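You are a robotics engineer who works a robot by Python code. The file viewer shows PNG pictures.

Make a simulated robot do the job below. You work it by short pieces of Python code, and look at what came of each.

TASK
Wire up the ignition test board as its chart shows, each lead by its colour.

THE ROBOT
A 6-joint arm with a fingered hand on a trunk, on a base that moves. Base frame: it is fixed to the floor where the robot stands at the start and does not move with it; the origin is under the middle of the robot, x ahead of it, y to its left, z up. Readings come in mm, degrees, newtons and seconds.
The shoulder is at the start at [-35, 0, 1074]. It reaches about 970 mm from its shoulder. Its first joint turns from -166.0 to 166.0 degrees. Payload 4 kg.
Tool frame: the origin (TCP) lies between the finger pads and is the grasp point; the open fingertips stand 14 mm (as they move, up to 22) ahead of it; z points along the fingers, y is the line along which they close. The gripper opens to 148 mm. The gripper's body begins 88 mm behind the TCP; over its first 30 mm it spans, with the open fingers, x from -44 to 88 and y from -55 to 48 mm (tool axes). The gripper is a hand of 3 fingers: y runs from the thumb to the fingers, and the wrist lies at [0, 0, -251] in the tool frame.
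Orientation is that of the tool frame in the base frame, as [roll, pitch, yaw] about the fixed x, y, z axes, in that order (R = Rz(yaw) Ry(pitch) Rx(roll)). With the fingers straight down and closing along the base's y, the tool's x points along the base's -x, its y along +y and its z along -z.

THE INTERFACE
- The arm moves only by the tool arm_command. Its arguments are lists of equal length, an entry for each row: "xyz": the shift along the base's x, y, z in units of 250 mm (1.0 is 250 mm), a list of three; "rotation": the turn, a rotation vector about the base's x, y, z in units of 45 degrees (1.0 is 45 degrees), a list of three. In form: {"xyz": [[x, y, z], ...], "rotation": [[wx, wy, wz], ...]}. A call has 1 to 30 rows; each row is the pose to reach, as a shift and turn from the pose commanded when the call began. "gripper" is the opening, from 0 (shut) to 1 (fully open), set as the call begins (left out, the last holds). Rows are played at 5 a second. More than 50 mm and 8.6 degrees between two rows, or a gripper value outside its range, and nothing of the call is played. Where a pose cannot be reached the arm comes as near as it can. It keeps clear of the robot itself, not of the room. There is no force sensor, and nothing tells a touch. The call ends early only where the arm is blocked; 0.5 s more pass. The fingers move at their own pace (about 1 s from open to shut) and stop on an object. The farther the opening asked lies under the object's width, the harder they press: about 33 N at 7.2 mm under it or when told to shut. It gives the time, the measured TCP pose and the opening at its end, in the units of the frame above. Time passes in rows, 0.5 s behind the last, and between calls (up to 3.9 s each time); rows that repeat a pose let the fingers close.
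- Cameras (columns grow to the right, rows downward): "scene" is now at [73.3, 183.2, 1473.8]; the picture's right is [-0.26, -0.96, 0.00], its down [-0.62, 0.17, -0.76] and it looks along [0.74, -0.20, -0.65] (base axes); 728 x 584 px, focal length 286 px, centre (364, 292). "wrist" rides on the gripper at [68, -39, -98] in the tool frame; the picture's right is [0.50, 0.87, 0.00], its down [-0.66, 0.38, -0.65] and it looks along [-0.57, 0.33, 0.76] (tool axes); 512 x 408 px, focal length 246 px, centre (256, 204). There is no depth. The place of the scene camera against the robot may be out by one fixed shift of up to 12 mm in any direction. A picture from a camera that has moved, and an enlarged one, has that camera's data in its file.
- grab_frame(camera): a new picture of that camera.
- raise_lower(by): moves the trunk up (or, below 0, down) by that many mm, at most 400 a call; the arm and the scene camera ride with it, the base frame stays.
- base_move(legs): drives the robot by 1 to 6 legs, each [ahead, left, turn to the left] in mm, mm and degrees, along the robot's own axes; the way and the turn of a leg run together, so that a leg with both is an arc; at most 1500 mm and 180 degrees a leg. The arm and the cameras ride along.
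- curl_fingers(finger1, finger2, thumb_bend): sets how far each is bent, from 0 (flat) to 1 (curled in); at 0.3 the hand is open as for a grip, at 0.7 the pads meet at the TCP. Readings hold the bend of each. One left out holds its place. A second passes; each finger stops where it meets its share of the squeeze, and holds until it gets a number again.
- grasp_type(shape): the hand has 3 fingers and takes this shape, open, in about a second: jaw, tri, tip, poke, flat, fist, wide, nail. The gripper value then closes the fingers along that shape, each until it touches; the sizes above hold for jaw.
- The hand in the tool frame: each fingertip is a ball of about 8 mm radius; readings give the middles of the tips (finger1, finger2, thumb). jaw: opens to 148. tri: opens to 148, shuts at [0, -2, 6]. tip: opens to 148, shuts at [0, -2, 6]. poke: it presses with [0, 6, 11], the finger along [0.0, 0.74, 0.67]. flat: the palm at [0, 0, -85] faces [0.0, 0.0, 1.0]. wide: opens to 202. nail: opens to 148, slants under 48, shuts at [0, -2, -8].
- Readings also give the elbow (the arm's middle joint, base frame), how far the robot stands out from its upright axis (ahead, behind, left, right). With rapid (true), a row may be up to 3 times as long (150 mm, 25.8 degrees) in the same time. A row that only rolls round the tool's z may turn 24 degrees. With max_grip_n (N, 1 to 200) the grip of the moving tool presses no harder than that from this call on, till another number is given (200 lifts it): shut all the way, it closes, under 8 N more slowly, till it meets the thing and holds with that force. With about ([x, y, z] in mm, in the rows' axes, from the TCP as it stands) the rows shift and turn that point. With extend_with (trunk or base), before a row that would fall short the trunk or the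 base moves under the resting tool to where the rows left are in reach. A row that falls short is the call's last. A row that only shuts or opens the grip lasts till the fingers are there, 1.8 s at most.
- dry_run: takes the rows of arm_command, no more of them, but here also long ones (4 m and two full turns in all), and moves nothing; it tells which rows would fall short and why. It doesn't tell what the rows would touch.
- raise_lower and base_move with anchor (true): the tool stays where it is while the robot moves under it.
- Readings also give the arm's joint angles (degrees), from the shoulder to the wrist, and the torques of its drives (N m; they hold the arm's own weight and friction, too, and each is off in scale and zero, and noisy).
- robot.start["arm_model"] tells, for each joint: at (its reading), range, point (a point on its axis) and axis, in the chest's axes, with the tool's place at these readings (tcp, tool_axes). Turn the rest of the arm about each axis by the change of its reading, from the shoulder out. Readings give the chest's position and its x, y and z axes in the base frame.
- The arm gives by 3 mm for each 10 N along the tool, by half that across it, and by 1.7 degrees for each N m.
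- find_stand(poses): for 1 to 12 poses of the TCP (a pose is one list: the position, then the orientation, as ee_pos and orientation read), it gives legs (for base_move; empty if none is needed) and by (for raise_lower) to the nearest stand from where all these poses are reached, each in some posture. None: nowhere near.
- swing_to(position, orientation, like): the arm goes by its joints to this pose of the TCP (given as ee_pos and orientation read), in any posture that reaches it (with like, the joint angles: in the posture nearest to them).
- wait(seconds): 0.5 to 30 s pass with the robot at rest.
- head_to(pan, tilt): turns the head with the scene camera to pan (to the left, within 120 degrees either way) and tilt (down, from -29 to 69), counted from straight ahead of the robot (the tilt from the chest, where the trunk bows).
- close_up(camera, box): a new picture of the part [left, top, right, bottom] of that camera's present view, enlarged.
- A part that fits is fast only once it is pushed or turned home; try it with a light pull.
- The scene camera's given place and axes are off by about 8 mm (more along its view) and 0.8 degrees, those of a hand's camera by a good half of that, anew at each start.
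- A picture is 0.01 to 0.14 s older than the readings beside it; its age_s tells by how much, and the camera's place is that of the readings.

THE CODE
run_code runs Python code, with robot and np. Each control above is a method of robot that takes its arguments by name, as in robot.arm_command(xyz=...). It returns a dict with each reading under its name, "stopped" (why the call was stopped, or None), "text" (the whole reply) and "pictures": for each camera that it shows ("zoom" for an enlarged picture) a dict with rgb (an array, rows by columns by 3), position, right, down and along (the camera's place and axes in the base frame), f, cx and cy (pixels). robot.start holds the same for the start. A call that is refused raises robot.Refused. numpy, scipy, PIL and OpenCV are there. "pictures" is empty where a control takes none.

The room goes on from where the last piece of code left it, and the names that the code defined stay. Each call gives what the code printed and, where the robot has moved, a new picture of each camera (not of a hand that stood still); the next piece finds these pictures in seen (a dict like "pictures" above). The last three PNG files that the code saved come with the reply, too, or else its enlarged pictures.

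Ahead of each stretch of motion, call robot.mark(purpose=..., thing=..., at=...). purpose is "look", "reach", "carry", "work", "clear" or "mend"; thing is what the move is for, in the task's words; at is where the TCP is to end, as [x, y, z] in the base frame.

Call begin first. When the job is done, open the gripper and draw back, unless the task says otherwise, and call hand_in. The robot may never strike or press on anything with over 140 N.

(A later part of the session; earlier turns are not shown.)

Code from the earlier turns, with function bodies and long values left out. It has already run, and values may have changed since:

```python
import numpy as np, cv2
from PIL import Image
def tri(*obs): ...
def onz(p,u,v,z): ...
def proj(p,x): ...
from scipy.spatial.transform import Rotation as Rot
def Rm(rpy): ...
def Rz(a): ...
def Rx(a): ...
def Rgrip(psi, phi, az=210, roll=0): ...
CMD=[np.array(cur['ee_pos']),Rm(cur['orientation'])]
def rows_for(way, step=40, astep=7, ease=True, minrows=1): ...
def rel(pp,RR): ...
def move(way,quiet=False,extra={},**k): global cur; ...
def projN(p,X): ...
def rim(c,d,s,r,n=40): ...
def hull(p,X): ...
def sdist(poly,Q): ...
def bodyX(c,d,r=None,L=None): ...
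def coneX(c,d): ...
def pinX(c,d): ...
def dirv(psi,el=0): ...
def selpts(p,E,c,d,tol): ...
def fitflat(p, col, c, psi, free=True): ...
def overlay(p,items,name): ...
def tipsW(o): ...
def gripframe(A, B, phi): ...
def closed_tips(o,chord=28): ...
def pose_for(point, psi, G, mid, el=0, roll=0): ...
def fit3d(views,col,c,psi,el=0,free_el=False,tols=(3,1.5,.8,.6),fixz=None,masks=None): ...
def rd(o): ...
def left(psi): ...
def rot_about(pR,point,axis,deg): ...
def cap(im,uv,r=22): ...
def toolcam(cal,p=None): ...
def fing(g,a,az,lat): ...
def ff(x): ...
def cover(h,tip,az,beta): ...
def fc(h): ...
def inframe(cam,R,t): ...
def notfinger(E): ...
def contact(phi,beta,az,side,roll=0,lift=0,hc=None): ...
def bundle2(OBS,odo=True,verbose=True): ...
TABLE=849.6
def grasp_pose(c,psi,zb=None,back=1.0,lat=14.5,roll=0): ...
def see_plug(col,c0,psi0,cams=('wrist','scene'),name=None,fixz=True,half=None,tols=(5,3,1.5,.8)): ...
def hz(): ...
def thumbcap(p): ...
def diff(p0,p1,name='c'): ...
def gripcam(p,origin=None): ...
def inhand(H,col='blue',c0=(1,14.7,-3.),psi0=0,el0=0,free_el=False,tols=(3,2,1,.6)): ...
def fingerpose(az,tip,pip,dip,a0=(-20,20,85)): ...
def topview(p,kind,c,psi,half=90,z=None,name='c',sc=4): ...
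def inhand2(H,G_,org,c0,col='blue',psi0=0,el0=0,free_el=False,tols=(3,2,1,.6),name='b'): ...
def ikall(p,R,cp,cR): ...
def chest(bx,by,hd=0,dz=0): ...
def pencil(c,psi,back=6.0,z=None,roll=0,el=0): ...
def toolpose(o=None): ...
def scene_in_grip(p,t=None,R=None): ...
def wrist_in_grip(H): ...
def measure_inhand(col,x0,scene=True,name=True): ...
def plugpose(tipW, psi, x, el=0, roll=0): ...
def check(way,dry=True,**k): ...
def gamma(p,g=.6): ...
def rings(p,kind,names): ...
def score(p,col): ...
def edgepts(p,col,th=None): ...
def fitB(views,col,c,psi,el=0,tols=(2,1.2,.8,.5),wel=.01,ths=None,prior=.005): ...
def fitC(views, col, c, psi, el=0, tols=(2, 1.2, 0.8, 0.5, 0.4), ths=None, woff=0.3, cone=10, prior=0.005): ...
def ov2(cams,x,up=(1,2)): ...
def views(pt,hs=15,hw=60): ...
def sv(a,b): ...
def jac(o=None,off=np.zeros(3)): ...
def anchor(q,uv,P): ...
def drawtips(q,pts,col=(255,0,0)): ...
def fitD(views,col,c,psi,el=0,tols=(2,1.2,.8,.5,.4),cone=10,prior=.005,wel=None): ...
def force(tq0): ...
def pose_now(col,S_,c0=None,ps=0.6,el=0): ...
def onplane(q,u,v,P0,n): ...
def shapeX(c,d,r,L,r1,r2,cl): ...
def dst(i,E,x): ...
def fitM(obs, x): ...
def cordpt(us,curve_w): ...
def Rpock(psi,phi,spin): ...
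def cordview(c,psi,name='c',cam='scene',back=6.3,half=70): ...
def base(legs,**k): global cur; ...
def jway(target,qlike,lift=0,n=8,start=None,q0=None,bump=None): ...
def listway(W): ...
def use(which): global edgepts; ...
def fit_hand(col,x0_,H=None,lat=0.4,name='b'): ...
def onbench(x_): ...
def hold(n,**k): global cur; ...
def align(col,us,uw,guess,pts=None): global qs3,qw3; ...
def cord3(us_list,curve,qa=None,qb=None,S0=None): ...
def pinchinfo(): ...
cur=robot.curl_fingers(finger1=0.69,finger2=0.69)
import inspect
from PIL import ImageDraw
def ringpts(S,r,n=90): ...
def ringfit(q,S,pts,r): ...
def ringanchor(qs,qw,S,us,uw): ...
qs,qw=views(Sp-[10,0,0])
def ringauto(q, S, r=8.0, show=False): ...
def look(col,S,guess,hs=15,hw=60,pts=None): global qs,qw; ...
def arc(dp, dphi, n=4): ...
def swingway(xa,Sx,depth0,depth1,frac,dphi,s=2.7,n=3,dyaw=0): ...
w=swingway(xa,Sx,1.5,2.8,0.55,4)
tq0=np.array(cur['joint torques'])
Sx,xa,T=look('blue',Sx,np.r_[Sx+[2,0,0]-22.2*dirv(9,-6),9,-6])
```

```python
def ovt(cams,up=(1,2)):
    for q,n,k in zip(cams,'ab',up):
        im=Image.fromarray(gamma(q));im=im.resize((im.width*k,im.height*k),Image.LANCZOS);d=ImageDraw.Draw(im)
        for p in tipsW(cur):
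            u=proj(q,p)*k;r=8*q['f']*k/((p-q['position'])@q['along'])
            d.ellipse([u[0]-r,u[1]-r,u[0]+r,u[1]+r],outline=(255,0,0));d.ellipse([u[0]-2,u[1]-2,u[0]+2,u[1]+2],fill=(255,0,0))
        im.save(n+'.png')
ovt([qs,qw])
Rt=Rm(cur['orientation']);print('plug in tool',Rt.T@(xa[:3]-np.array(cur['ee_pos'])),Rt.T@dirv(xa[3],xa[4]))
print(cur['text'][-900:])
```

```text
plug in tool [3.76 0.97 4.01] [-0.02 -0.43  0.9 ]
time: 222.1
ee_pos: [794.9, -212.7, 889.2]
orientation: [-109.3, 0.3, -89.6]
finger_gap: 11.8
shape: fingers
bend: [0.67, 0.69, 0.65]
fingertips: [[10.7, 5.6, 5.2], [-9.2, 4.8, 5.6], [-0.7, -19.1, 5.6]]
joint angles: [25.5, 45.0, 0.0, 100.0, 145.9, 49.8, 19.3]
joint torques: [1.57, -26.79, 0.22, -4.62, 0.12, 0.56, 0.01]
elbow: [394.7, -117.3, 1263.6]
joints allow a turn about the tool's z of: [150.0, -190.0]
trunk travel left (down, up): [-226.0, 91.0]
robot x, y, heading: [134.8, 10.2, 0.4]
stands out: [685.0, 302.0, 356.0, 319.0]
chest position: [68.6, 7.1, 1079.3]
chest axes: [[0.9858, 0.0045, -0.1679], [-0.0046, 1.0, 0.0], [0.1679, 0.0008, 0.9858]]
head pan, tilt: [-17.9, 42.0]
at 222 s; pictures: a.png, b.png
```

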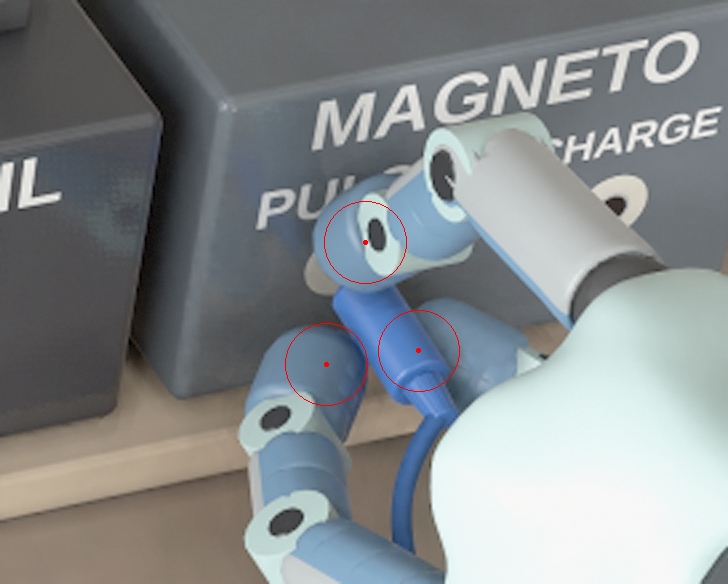

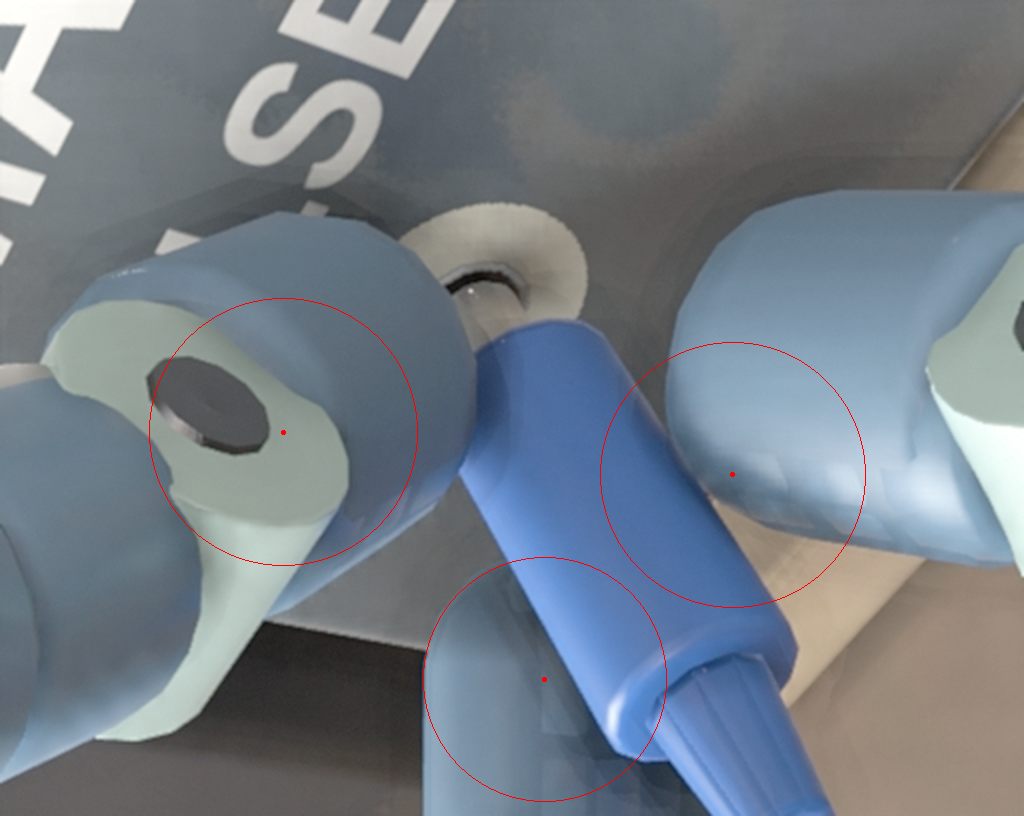

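```python
w=[(CMD[0]+[2.2,0,1.3],CMD[1])]
mid=np.array([1,1,5.]);P=w[0][0]+CMD[1]@mid
for k in (1,2):
    p,R=rot_about(w[0],P,left(0.6),-4*k);w.append((p+np.array([0.4,0,0.45])*k,R))
check(w,step=2.5,astep=2,minrows=1)
tq0=np.array(cur['joint torques'])
robot.mark(purpose='work',thing='blue plug into MAGNETO PULSE',at=list(map(float,w[-1][0])))
o=move(w,step=1.5,astep=2,minrows=1)
print(force(tq0))
Sx,xa,T=look('blue',Sx,np.r_[Sx+[2,0,0]-22.2*dirv(1,1),1,1])
```

```text
7 rows; first 7 : every row is in reach
q min [ 25.  45. 100. 146.  50.  15.   0.] max [ 25.  49. 100. 150.  61.  19.   0.] end [ 25.  49. 100. 150.  61.  15.   0.] maxstep 2.4791024107458384
t 224.4 pos [797.2, -213.8, 890.6] err [-0.57 -1.9  -0.82] aerr [ 0.04  0.1  -0.32] 
 q [25.6, 48.7, 0.0, 99.9, 150.2, 60.5, 15.1] tips [[8.7, 3.5, 5.1], [-9.2, 4.8, 5.6], [-0.4, -17.3, 5.6]] [0.7, 0.68, 0.65] base [134.9, 10.1, 0.4] chest [68.7, 7.1, 1079.3]
[-2.8  0.5  1.8]
ring (array([340.62, 262.23]), (22, np.float64(0.32))) (array([226.03, 163.03]), (29, np.float64(0.56)))
sock [ 818.7  -215.05  890.88] [0.3, 0.3]
(array([ 798.85, -214.77,  889.42,    4.86,    8.22]), 0.2, [163, 53]) tip-S [2.04 2.14 1.72]
tips [[-17.1, -7.4, -4.7], [-17.0, 10.5, -6.0], [-12.7, 1.7, 15.6]]
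at 224 s; pictures: scene, wrist, a.png, b.png
```

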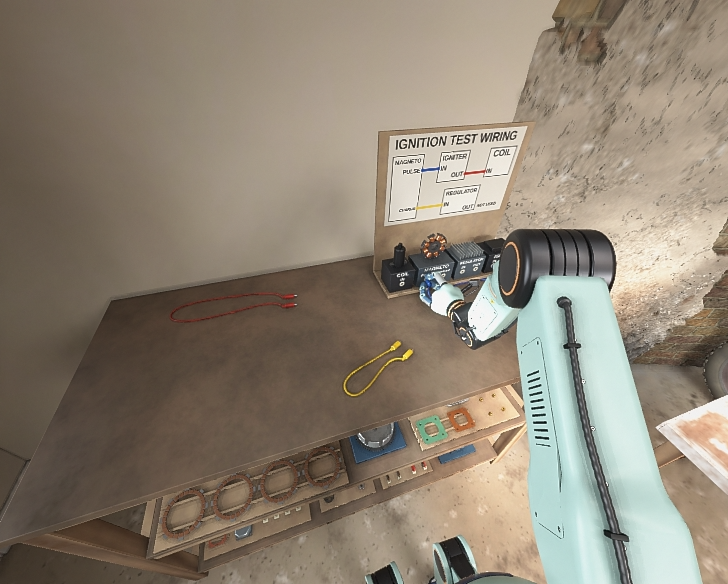

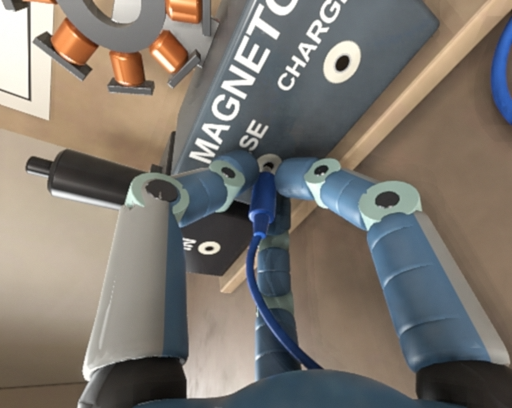

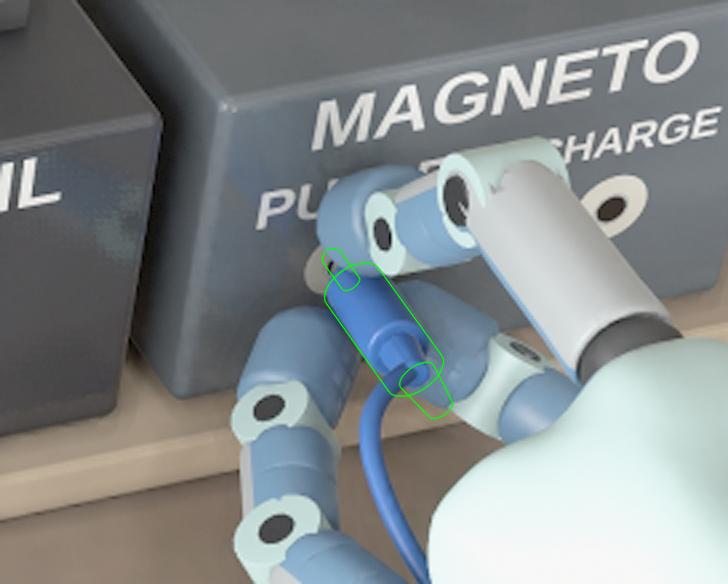

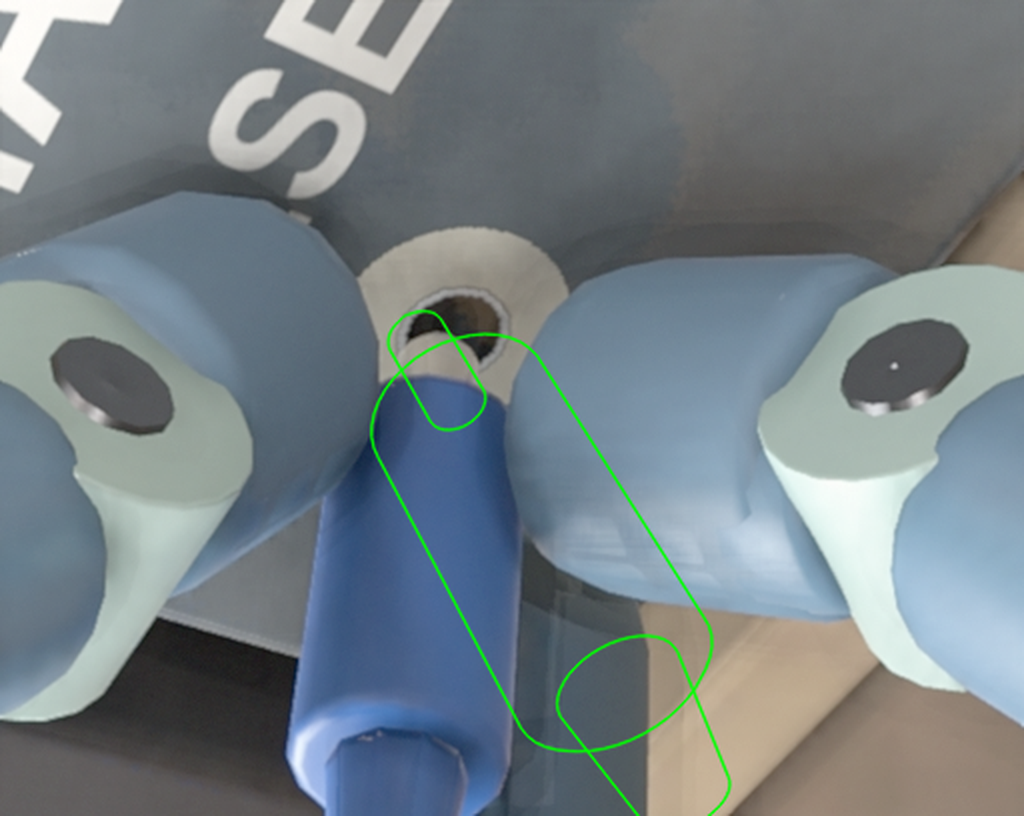

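```python
Sx,xa,T=align('blue',(340.6,262.2),(452.1,326.1),[796,-212,895,-12,-14],pts=[('s',-13,396,347),('s',-23.2,413,375),('s',13,349,288),('w',-13,398,765),('w',22.2,440,352)])
print(tipsW(cur)-Sx, xa[:3]-Sx)
Rt=Rm(cur['orientation']);print('plug in tool',Rt.T@(xa[:3]-np.array(cur['ee_pos'])),Rt.T@dirv(xa[3],xa[4]))
```

```text
sock [ 818.7  -215.05  890.88] [0.3, 0.3]
manual (array([ 796.11, -209.88,  895.63,   -8.85,  -11.87]), array([-0.2,  0.4,  0. , -0.2,  0.2, -0.1, -0.1, -0.3, -0.1,  0.2])) tip-S [-1.13  1.83  0.18]
(array([ 795.24, -210.21,  896.16,   -9.74,  -11.74]), 0.17, [238, 449]) tip-S [-2.04  1.16  0.77]
[[-17.14  -7.43  -4.71]
 [-16.97  10.47  -6.05]
 [-12.68   1.65  15.62]] [-23.47   4.84   5.29]
plug in tool [-3.6  -5.08 -2.98] [0.17 0.01 0.99]
at 224 s; pictures: a.png, b.png
```

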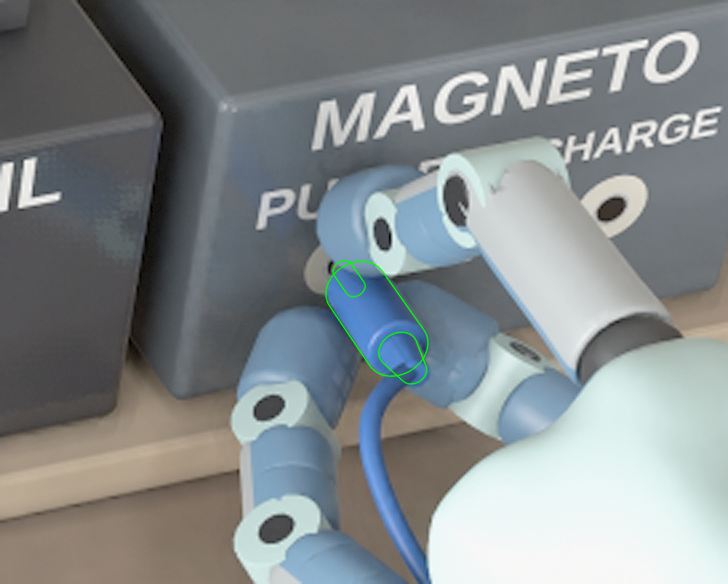

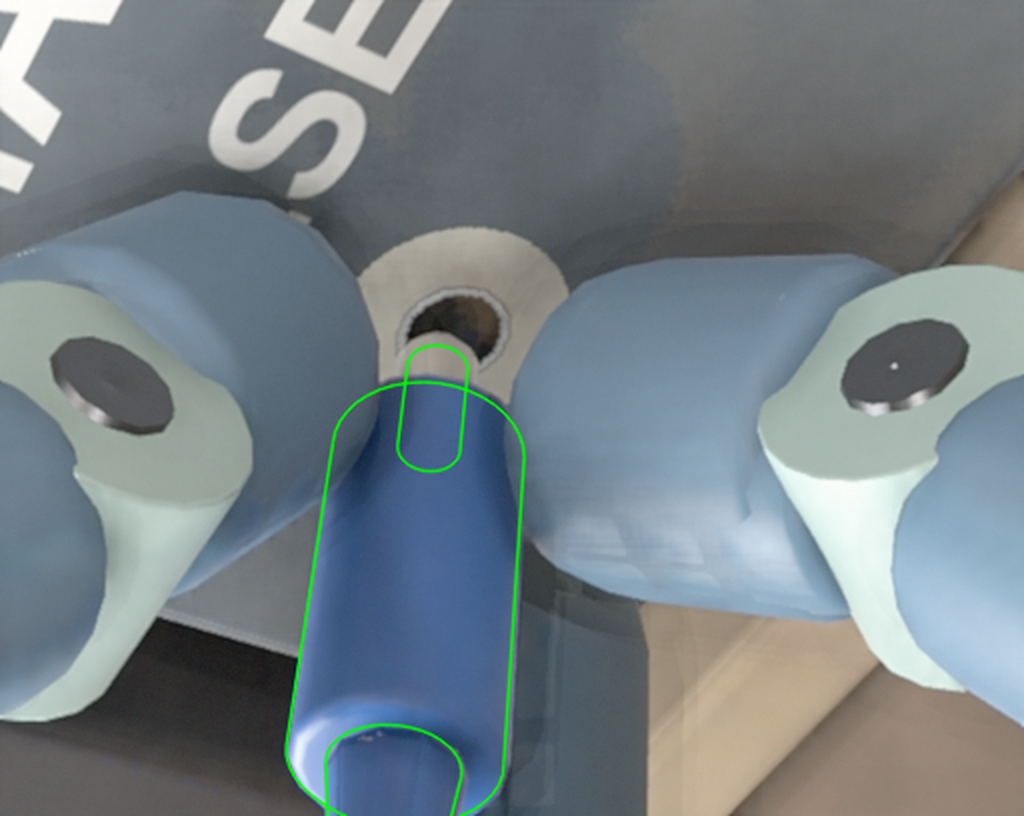

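```python
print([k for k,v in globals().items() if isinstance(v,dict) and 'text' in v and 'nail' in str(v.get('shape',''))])
tipT=np.array([0.3,-4.9,19.7])
def pose_tip(P,psi,phi,t): 
    R=Rgrip(psi,phi,270);return np.array(P,float)-R@t,R
P0=CMD[0]+CMD[1]@tipT;print(P0)
w=[pose_tip(P0+[-12,0,0],0.6,70,tipT),pose_tip(P0+[-32,0,-3],0.6,45,tipT),pose_tip([760,-215,TABLE+16],0.6,12,tipT)]
check(w,step=8,astep=5)
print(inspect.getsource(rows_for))
```

```text
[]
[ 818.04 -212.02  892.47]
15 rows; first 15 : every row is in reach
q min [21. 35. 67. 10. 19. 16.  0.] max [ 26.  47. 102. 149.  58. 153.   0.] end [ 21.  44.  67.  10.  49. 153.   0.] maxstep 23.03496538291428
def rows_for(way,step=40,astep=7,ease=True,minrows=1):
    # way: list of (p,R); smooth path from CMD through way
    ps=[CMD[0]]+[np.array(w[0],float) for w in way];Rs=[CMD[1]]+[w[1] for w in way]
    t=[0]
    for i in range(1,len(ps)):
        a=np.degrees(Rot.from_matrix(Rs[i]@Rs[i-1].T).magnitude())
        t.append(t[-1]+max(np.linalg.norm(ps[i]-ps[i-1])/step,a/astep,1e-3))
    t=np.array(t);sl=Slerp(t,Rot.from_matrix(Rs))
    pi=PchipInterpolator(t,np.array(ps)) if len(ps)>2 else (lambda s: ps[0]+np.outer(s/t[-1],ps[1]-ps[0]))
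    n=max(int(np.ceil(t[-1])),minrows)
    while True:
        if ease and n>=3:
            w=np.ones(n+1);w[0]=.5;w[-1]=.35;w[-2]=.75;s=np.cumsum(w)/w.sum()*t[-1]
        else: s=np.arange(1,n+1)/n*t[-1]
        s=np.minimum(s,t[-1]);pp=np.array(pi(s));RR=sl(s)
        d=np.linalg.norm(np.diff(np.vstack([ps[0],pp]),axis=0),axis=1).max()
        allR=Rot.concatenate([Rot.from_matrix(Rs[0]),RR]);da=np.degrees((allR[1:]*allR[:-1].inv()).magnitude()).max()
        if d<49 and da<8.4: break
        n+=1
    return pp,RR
at 224 s; pictures: scene, wrist
```

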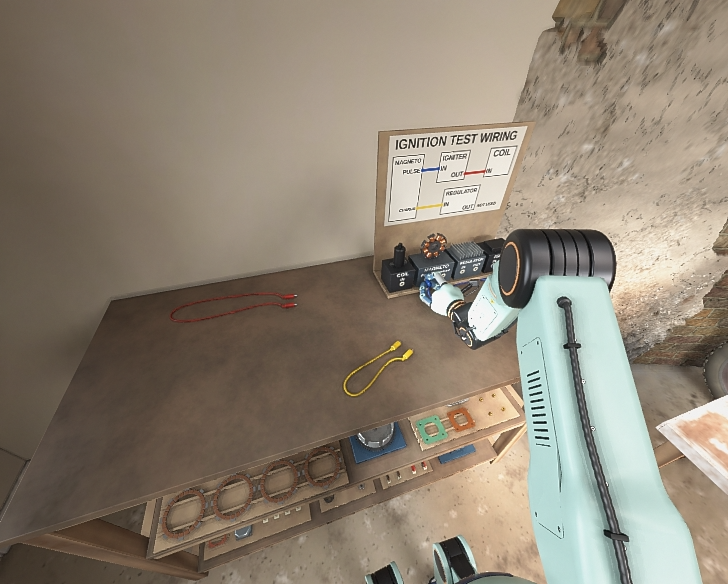

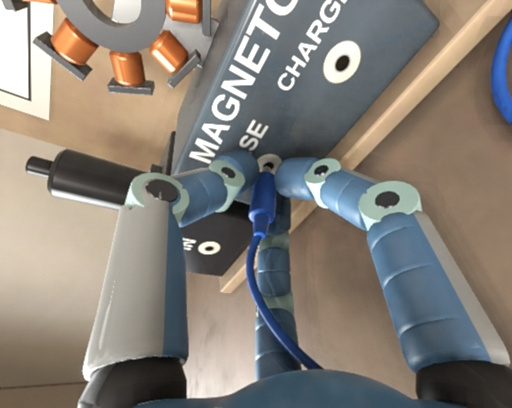

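```python
w=[pose_tip(P0+[-12,0,0],0.6,70,tipT),pose_tip(P0+[-32,0,-5],0.6,45,tipT),pose_tip([762,-215,TABLE+10],0.6,15,tipT)]
robot.mark(purpose='mend',thing='blue plug',at=list(map(float,w[-1][0])))
o=move(w,step=8,astep=3.5)
qs,qw=views(np.array([760,-215,TABLE+25]),22,85);sv(qs,qw)
```

```text
t 228.8 pos [751.8, -216.2, 876.5] err [-0.37 -1.4  -0.86] aerr [ 0.1  0.2 -0.4] 
 q [21.6, 43.0, 0.0, 70.6, 12.7, 44.1, 151.0] tips [[8.6, 4.5, 6.9], [-9.4, 5.1, 6.8], [-0.1, -19.2, 6.3]] [0.68, 0.68, 0.65] base [134.8, 10.2, 0.4] chest [68.8, 7.1, 1079.3]
at 229 s; pictures: scene, wrist, a.png, b.png
```

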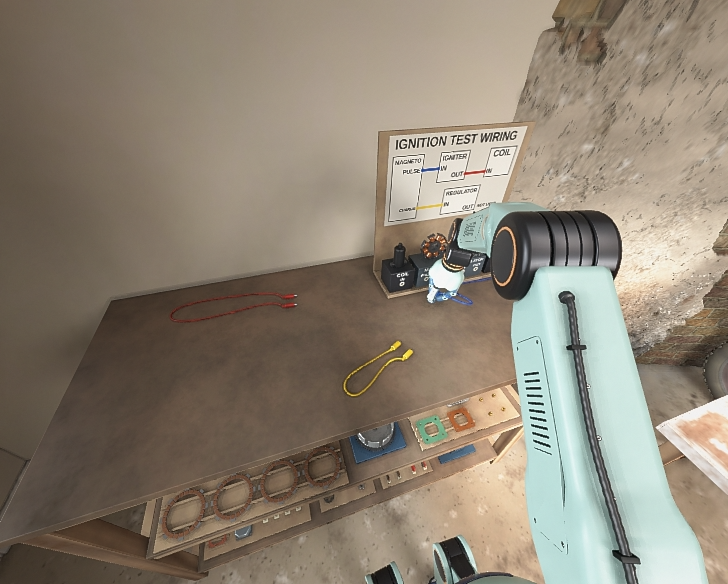

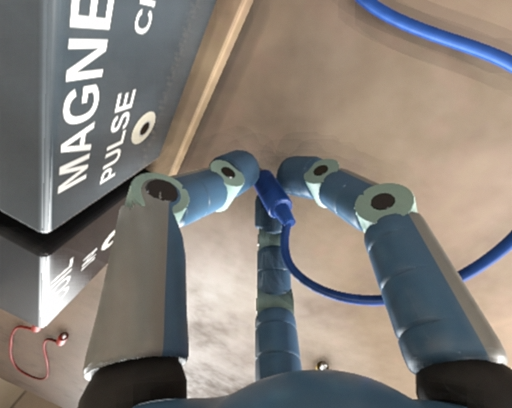

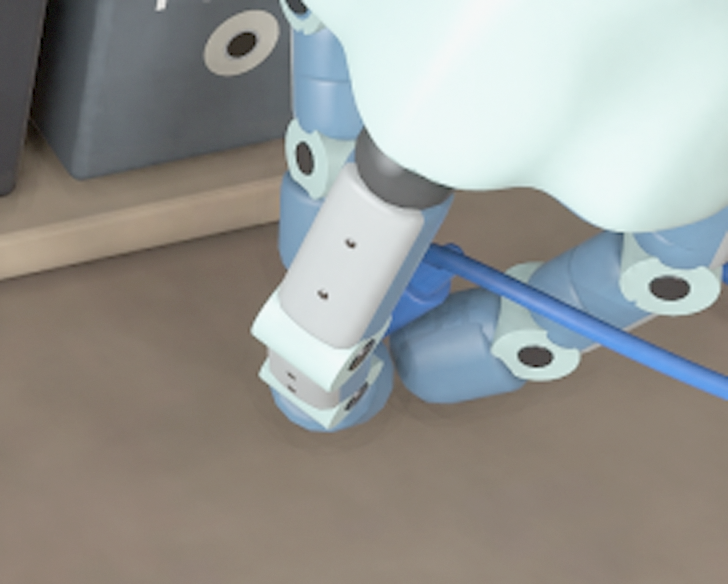

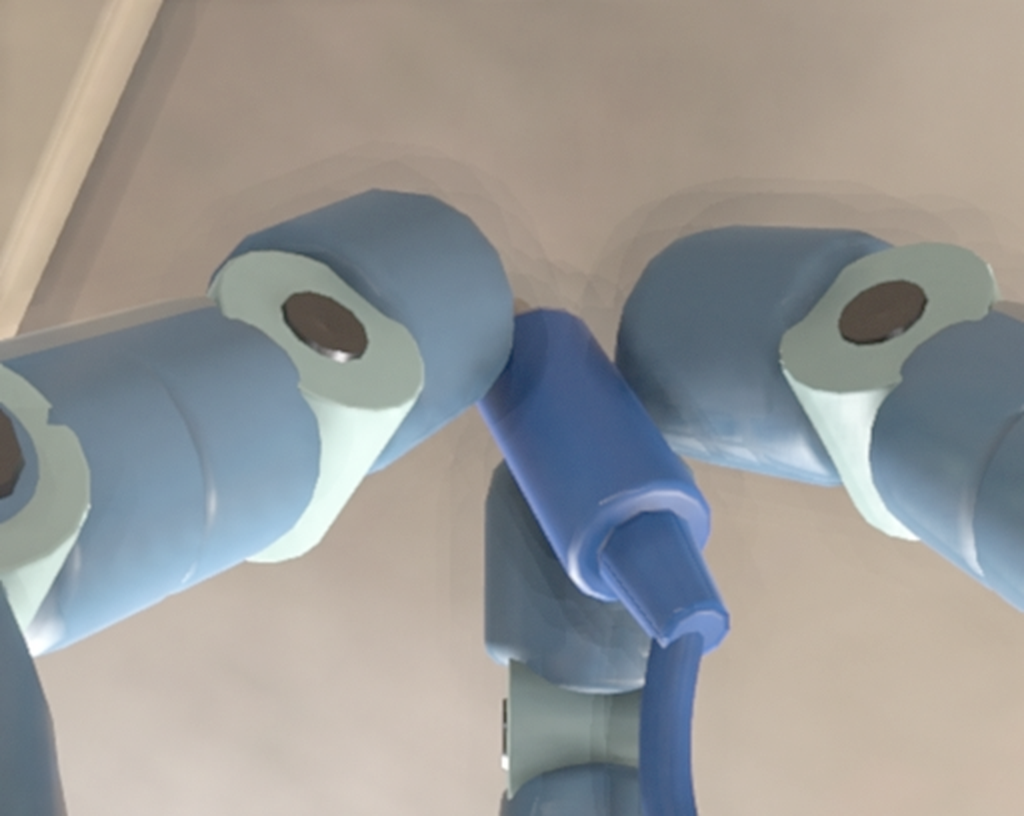

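```python
def tool_of(x):
    Rt=Rm(cur['orientation']);c=Rt.T@(x[:3]-np.array(cur['ee_pos']));d=Rt.T@dirv(x[3],x[4]);print('plug in tool',c,d,'tip above bench',(x[:3]+22.9*dirv(x[3],x[4]))[2]-TABLE);return c,d
r=fitM([(qs,-23.2,447,256),(qs,-13,420,280),(qw,-13,320,271),(qw,-23.2,347.5,314),(qw,13,267,180)],np.array([753,-219,880,40,-60.]));print(r)
r=fitD([qw,qs],'blue',r[0][:3],r[0][3],r[0][4],tols=(1.5,1,.6,.5),cone=10.2);print(r);xa=r[0];ov2([qs,qw],xa);tool_of(xa)
```

```text
(array([ 753.55, -216.76,  876.42,   15.95,  -59.36]), array([ 1. ,  1. ,  0.8,  0.1, -0.6,  0. , -1.3,  0.2,  0. ,  0.1]))
(array([ 753.6 , -217.75,  878.69,   17.96,  -57.32]), 0.19, [323, 95])
plug in tool [ 1.55 -2.29 -1.67] [-0.16 -0.28  0.95] tip above bench 9.819018312221829
at 229 s; pictures: a.png, b.png
```

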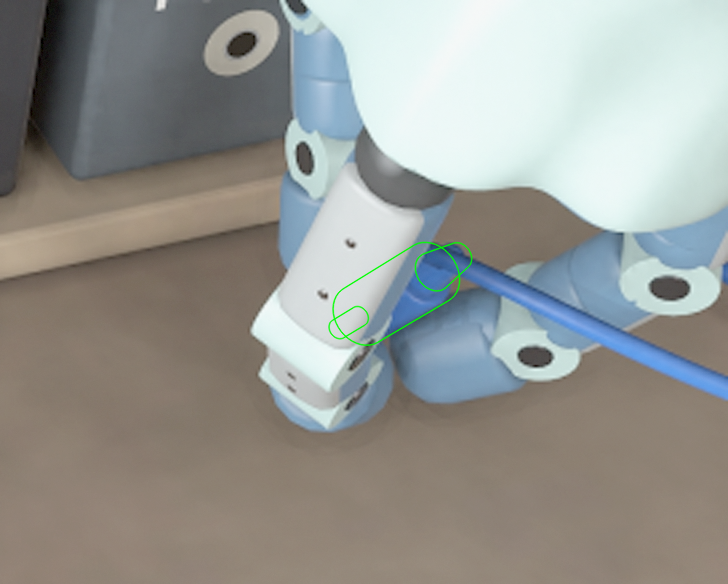

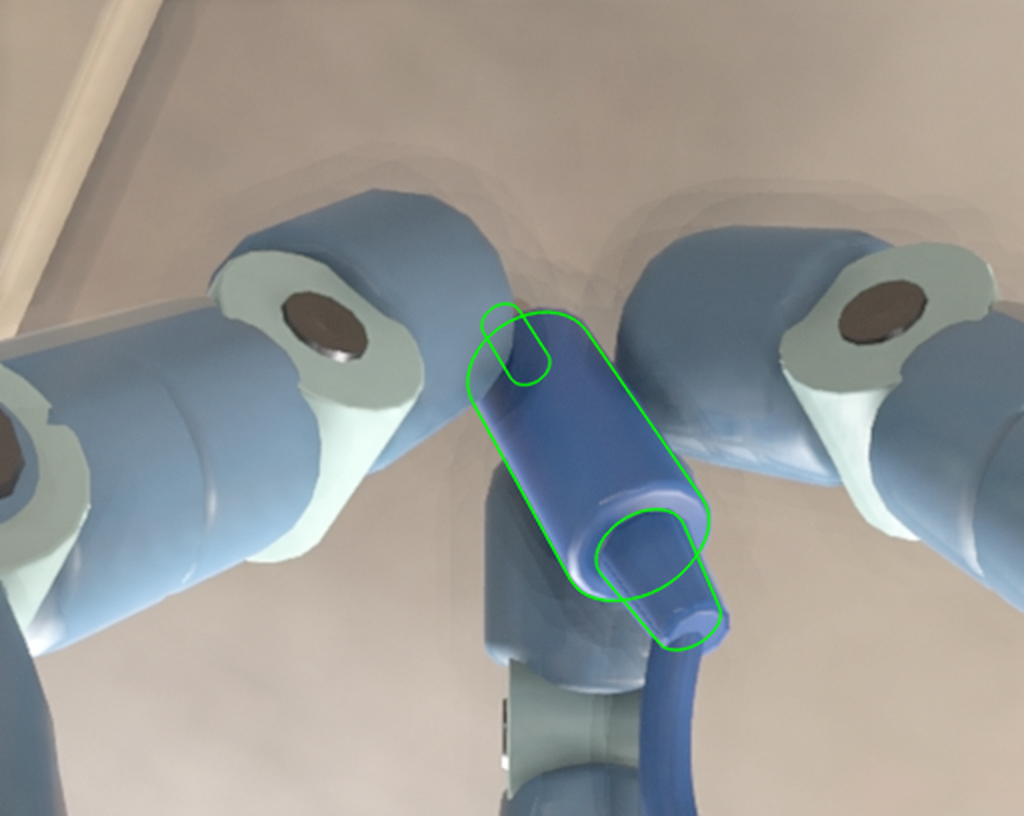

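```python
o=robot.curl_fingers(thumb_bend=0.63);cur=o;rd(o)
qs,qw=views(np.array([760,-215,TABLE+25]),22,85);sv(qs,qw)
```

```text
229.8 [0.69, 0.69, 0.63] [[8.1, 4.7, 6.1], [-8.9, 5.1, 5.9], [-0.1, -22.9, 6.5]]
at 230 s; pictures: scene, wrist, a.png, b.png
```

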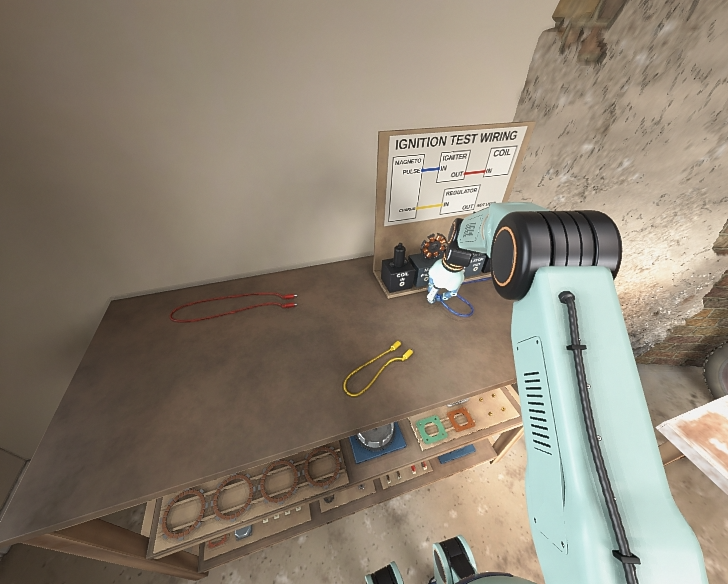

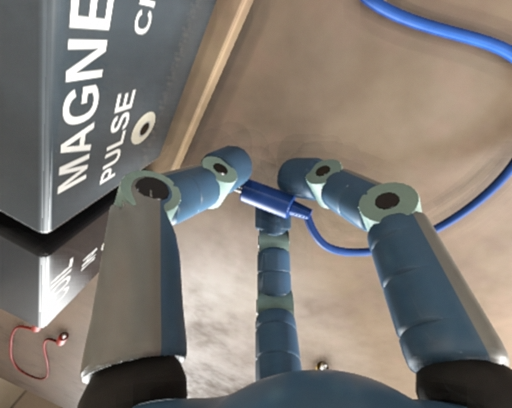

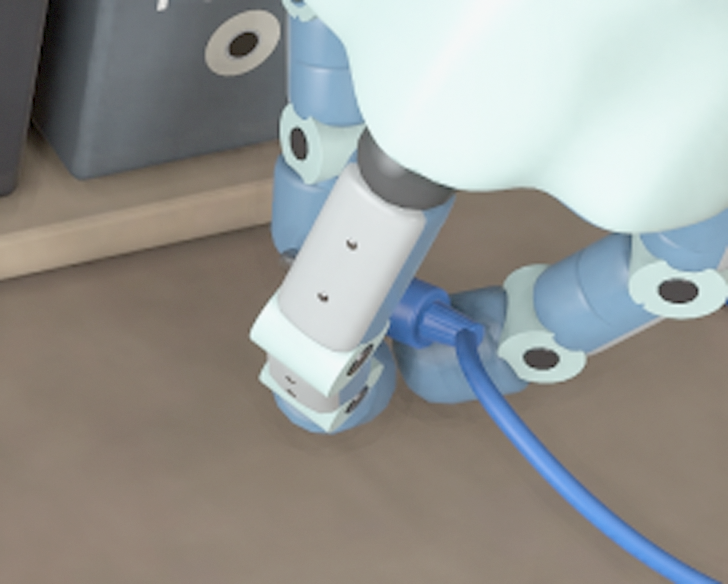

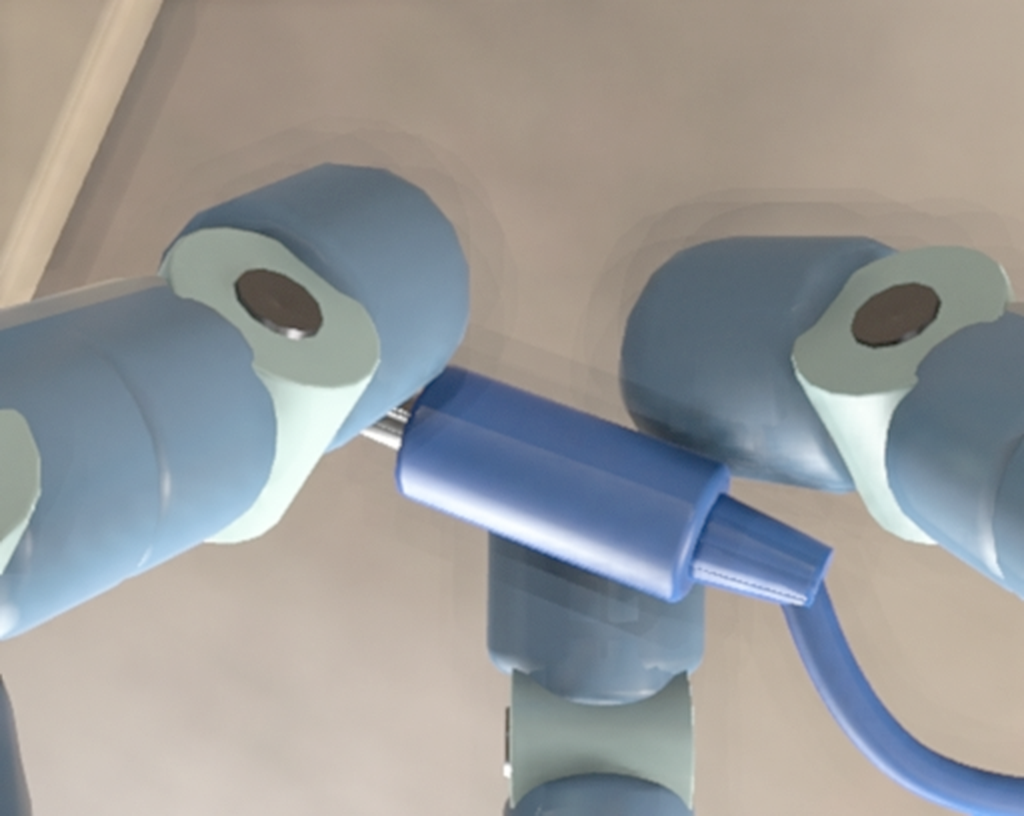

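```python
import linecache, re
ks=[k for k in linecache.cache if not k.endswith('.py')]
print(len(ks),ks[:3],ks[-3:])
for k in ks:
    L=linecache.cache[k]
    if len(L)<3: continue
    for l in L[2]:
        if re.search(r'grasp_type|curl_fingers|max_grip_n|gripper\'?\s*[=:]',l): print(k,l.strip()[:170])
```

```text
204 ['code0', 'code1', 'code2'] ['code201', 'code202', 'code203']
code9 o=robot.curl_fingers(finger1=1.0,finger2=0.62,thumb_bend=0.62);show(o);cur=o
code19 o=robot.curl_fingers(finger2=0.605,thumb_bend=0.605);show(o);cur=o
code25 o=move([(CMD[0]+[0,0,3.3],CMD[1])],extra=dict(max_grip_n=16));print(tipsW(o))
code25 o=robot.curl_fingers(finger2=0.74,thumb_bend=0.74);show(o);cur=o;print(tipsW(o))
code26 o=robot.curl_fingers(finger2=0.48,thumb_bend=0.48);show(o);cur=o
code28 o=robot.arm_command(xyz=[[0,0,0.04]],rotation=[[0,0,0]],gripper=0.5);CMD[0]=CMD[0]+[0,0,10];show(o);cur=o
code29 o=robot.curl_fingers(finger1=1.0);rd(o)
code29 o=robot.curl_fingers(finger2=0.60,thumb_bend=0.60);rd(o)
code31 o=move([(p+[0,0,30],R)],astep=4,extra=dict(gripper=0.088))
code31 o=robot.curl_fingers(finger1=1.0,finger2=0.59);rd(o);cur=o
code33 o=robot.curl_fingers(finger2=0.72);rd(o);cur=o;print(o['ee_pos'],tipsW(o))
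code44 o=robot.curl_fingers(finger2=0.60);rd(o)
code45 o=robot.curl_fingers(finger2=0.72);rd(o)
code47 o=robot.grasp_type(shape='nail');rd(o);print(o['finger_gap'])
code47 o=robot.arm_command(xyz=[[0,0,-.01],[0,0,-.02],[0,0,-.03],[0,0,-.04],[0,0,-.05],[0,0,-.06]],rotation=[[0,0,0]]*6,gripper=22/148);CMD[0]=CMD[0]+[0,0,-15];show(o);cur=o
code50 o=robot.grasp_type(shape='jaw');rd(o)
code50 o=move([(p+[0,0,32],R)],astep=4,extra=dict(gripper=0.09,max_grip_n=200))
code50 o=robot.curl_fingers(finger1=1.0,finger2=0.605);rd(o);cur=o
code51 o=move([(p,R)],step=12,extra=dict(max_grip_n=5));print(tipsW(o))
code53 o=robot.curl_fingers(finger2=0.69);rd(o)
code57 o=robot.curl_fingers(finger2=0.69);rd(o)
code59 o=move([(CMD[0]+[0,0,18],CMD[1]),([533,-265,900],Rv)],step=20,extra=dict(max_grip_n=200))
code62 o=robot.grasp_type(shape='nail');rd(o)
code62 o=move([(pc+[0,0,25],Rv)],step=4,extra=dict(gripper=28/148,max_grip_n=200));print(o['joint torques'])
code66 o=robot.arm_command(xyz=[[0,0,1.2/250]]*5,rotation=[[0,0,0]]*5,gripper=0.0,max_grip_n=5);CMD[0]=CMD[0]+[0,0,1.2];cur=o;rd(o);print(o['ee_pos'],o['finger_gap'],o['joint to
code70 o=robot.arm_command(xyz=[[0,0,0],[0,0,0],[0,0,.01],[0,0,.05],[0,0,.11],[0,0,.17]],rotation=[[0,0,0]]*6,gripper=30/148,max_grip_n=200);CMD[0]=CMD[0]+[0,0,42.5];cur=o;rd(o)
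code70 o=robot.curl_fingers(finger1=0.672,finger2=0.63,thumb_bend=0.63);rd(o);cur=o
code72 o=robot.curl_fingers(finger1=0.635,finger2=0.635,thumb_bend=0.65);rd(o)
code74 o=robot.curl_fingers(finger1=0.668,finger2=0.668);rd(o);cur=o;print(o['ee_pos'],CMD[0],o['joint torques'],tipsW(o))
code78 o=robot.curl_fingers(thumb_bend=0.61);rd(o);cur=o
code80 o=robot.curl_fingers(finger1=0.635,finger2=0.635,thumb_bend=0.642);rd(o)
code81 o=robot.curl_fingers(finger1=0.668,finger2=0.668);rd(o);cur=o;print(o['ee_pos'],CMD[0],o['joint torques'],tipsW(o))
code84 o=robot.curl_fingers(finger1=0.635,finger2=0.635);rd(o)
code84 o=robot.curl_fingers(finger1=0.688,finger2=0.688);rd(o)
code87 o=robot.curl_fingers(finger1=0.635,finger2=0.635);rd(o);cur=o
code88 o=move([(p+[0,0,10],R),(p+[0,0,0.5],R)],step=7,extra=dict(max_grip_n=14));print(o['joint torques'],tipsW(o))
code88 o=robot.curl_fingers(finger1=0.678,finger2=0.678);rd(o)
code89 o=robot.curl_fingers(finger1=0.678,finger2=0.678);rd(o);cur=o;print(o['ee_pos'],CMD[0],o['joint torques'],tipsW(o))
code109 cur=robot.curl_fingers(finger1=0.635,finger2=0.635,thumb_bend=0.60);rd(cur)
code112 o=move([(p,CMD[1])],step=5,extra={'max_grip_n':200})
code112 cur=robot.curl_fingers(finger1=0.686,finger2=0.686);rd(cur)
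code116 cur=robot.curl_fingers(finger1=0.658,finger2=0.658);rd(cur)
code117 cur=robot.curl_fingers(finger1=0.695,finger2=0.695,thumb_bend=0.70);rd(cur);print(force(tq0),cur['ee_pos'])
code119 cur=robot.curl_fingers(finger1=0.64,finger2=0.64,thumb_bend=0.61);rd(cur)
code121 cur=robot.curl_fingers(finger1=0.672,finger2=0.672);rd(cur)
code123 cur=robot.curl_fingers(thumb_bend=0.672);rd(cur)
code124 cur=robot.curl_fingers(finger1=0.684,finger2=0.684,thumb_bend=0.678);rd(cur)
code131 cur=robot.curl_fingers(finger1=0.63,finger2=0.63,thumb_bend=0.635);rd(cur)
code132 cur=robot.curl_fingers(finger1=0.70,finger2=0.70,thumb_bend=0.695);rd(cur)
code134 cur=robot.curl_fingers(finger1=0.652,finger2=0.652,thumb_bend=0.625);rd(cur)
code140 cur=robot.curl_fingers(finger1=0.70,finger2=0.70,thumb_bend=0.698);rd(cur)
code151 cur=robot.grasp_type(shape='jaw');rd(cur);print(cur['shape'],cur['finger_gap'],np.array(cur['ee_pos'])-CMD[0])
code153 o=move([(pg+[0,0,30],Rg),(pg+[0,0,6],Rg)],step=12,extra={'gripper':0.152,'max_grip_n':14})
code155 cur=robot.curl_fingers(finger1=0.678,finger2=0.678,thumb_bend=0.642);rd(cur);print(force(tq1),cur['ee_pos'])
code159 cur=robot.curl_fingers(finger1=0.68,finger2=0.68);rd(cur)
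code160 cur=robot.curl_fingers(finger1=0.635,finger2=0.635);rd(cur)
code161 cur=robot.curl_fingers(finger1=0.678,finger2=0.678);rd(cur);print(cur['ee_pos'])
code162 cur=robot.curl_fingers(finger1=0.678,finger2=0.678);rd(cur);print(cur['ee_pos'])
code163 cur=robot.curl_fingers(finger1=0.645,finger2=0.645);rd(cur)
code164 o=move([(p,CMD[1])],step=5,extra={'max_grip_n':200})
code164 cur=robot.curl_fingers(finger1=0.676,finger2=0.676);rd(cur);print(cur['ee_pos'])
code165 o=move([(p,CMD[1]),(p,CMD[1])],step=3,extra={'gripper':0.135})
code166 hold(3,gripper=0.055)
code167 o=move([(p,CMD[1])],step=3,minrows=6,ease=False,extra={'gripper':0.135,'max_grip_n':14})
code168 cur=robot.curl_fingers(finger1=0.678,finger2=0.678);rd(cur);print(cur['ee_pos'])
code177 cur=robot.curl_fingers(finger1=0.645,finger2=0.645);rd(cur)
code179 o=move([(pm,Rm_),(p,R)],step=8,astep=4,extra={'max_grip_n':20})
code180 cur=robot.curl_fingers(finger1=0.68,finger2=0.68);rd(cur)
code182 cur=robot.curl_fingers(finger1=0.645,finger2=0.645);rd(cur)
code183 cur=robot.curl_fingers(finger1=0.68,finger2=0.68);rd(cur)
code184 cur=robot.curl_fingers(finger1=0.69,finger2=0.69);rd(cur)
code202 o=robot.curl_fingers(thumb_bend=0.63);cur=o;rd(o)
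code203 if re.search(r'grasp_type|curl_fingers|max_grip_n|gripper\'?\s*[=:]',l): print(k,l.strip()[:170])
at 230 s; pictures: none, as the robot has not moved
```

```python
p=CMD[0]+[-3,0,-9]
robot.mark(purpose='mend',thing='blue plug: lay it on the bench',at=list(map(float,p)))
o=move([(p,CMD[1])],step=5,minrows=2)
cur=robot.curl_fingers(finger1=0.60,finger2=0.60,thumb_bend=0.58);rd(cur)
qs,qw=views(np.array([752,-215,TABLE+10]),22,85);sv(qs,qw)
```

```text
t 230.6 pos [749.1, -216.0, 868.1] err [-0.07 -1.2  -0.26] aerr [ 0.2  0.2 -0.3] 
 q [21.6, 43.4, 0.0, 71.6, 13.2, 42.7, 150.4] tips [[8.1, 4.7, 6.1], [-8.9, 5.1, 5.9], [-0.1, -22.9, 6.5]] [0.69, 0.69, 0.63] base [134.8, 10.1, 0.4] chest [68.7, 7.1, 1079.3]
231.8 [0.6, 0.59, 0.57] [[22.3, 13.0, 5.9], [-24.9, 13.9, 5.6], [-0.3, -32.1, 6.6]]
at 232 s; pictures: scene, wrist, a.png, b.png
```

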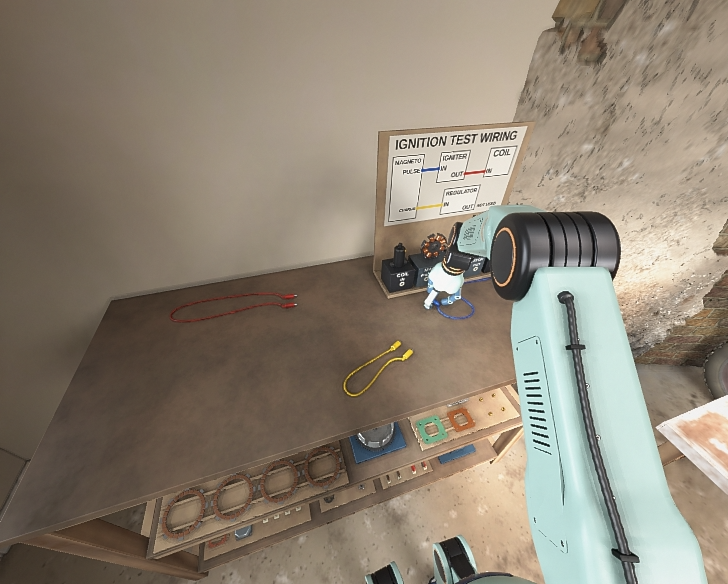

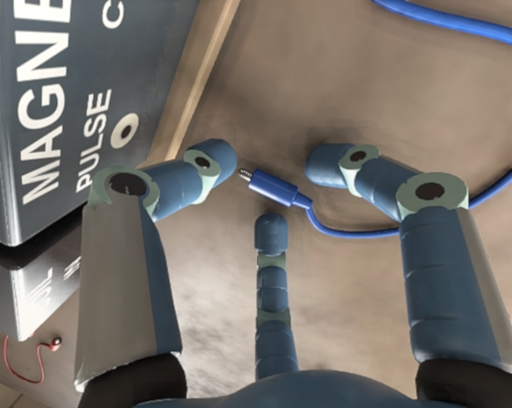

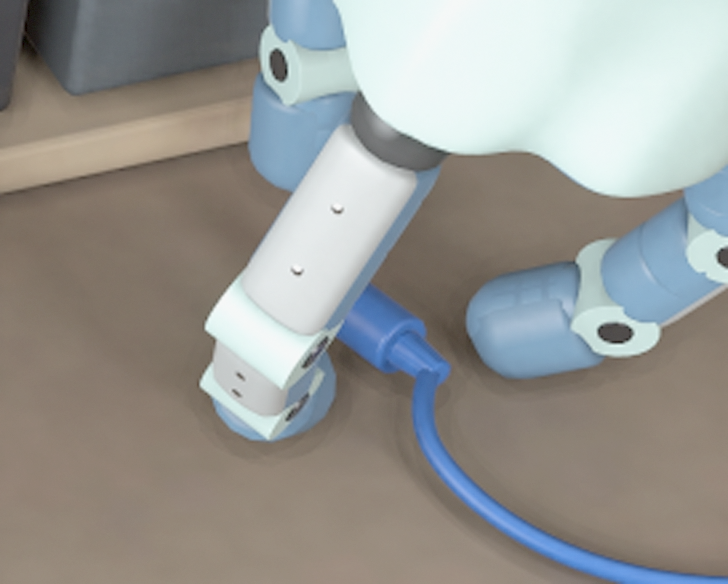

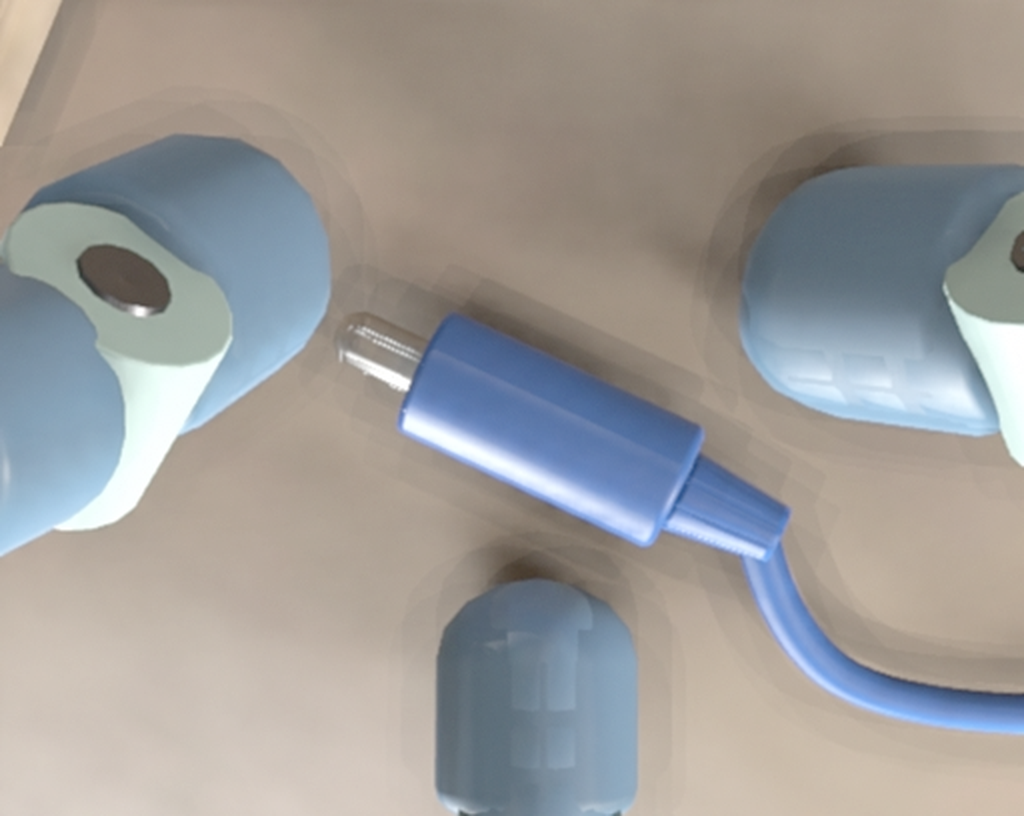

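```python
r=fitM([(qs,-23.2,440,373),(qs,-13,402,347),(qw,-13,338,243),(qw,-23.2,388,267),(qw,13,215,186),(qw,22.9,169,166)],np.array([750,-215,856,20,0.]));print(r)
r=fitD([qw,qs],'blue',r[0][:3],r[0][3],r[0][4],tols=(1.5,1,.6,.5),cone=10.2);print(r);xa=r[0];ov2([qs,qw],xa);tool_of(xa)
c=xa[:3];psi=xa[3]
for uv in [(764,560),(775,605),(810,660),(860,697),(930,712),(1020,715)]:
    P=onz(qw,uv[0]/2,uv[1]/2,TABLE+3);v=P-c;print(uv,P.round(1),'along',round(v@dirv(psi),1),'left',round(v@left(psi),1))
for uv,uw in [((428,385),(768,585)),((440,465),(830,678))]: print(tri((qs,*uv),(qw,uw[0]/2,uw[1]/2)))
```

```text
(array([ 747.87, -212.23,  854.8 ,   17.19,  -13.42]), array([ 1.4,  0.2,  1. ,  1.1, -1.1,  0.3, -1.1,  0.3, -0.5, -0. ,  0. ,
       -0.2]))
(array([ 747.43, -213.55,  856.52,   13.22,   -5.27]), 0.18, [417, 146])
plug in tool [-2.64  5.1  11.67] [-0.22 -0.91  0.34] tip above bench 4.8144459189853706
(764, 560) [ 722.  -212.8  852.6] along -24.6 left 6.6
(775, 605) [ 717.9 -209.2  852.6] along -27.8 left 10.9
(810, 660) [ 711.  -206.2  852.6] along -33.8 left 15.5
(860, 697) [ 704.3 -205.8  852.6] along -40.3 left 17.4
(930, 712) [ 697.9 -209.   852.6] along -47.2 left 15.8
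(1020, 715) [ 691.3 -214.5  852.6] along -54.8 left 11.9
(array([ 723.56, -214.37,  860.51]), [1.0, 1.0])
(array([ 709.12, -208.28,  855.85]), [0.7, 0.7])
at 232 s; pictures: a.png, b.png
```

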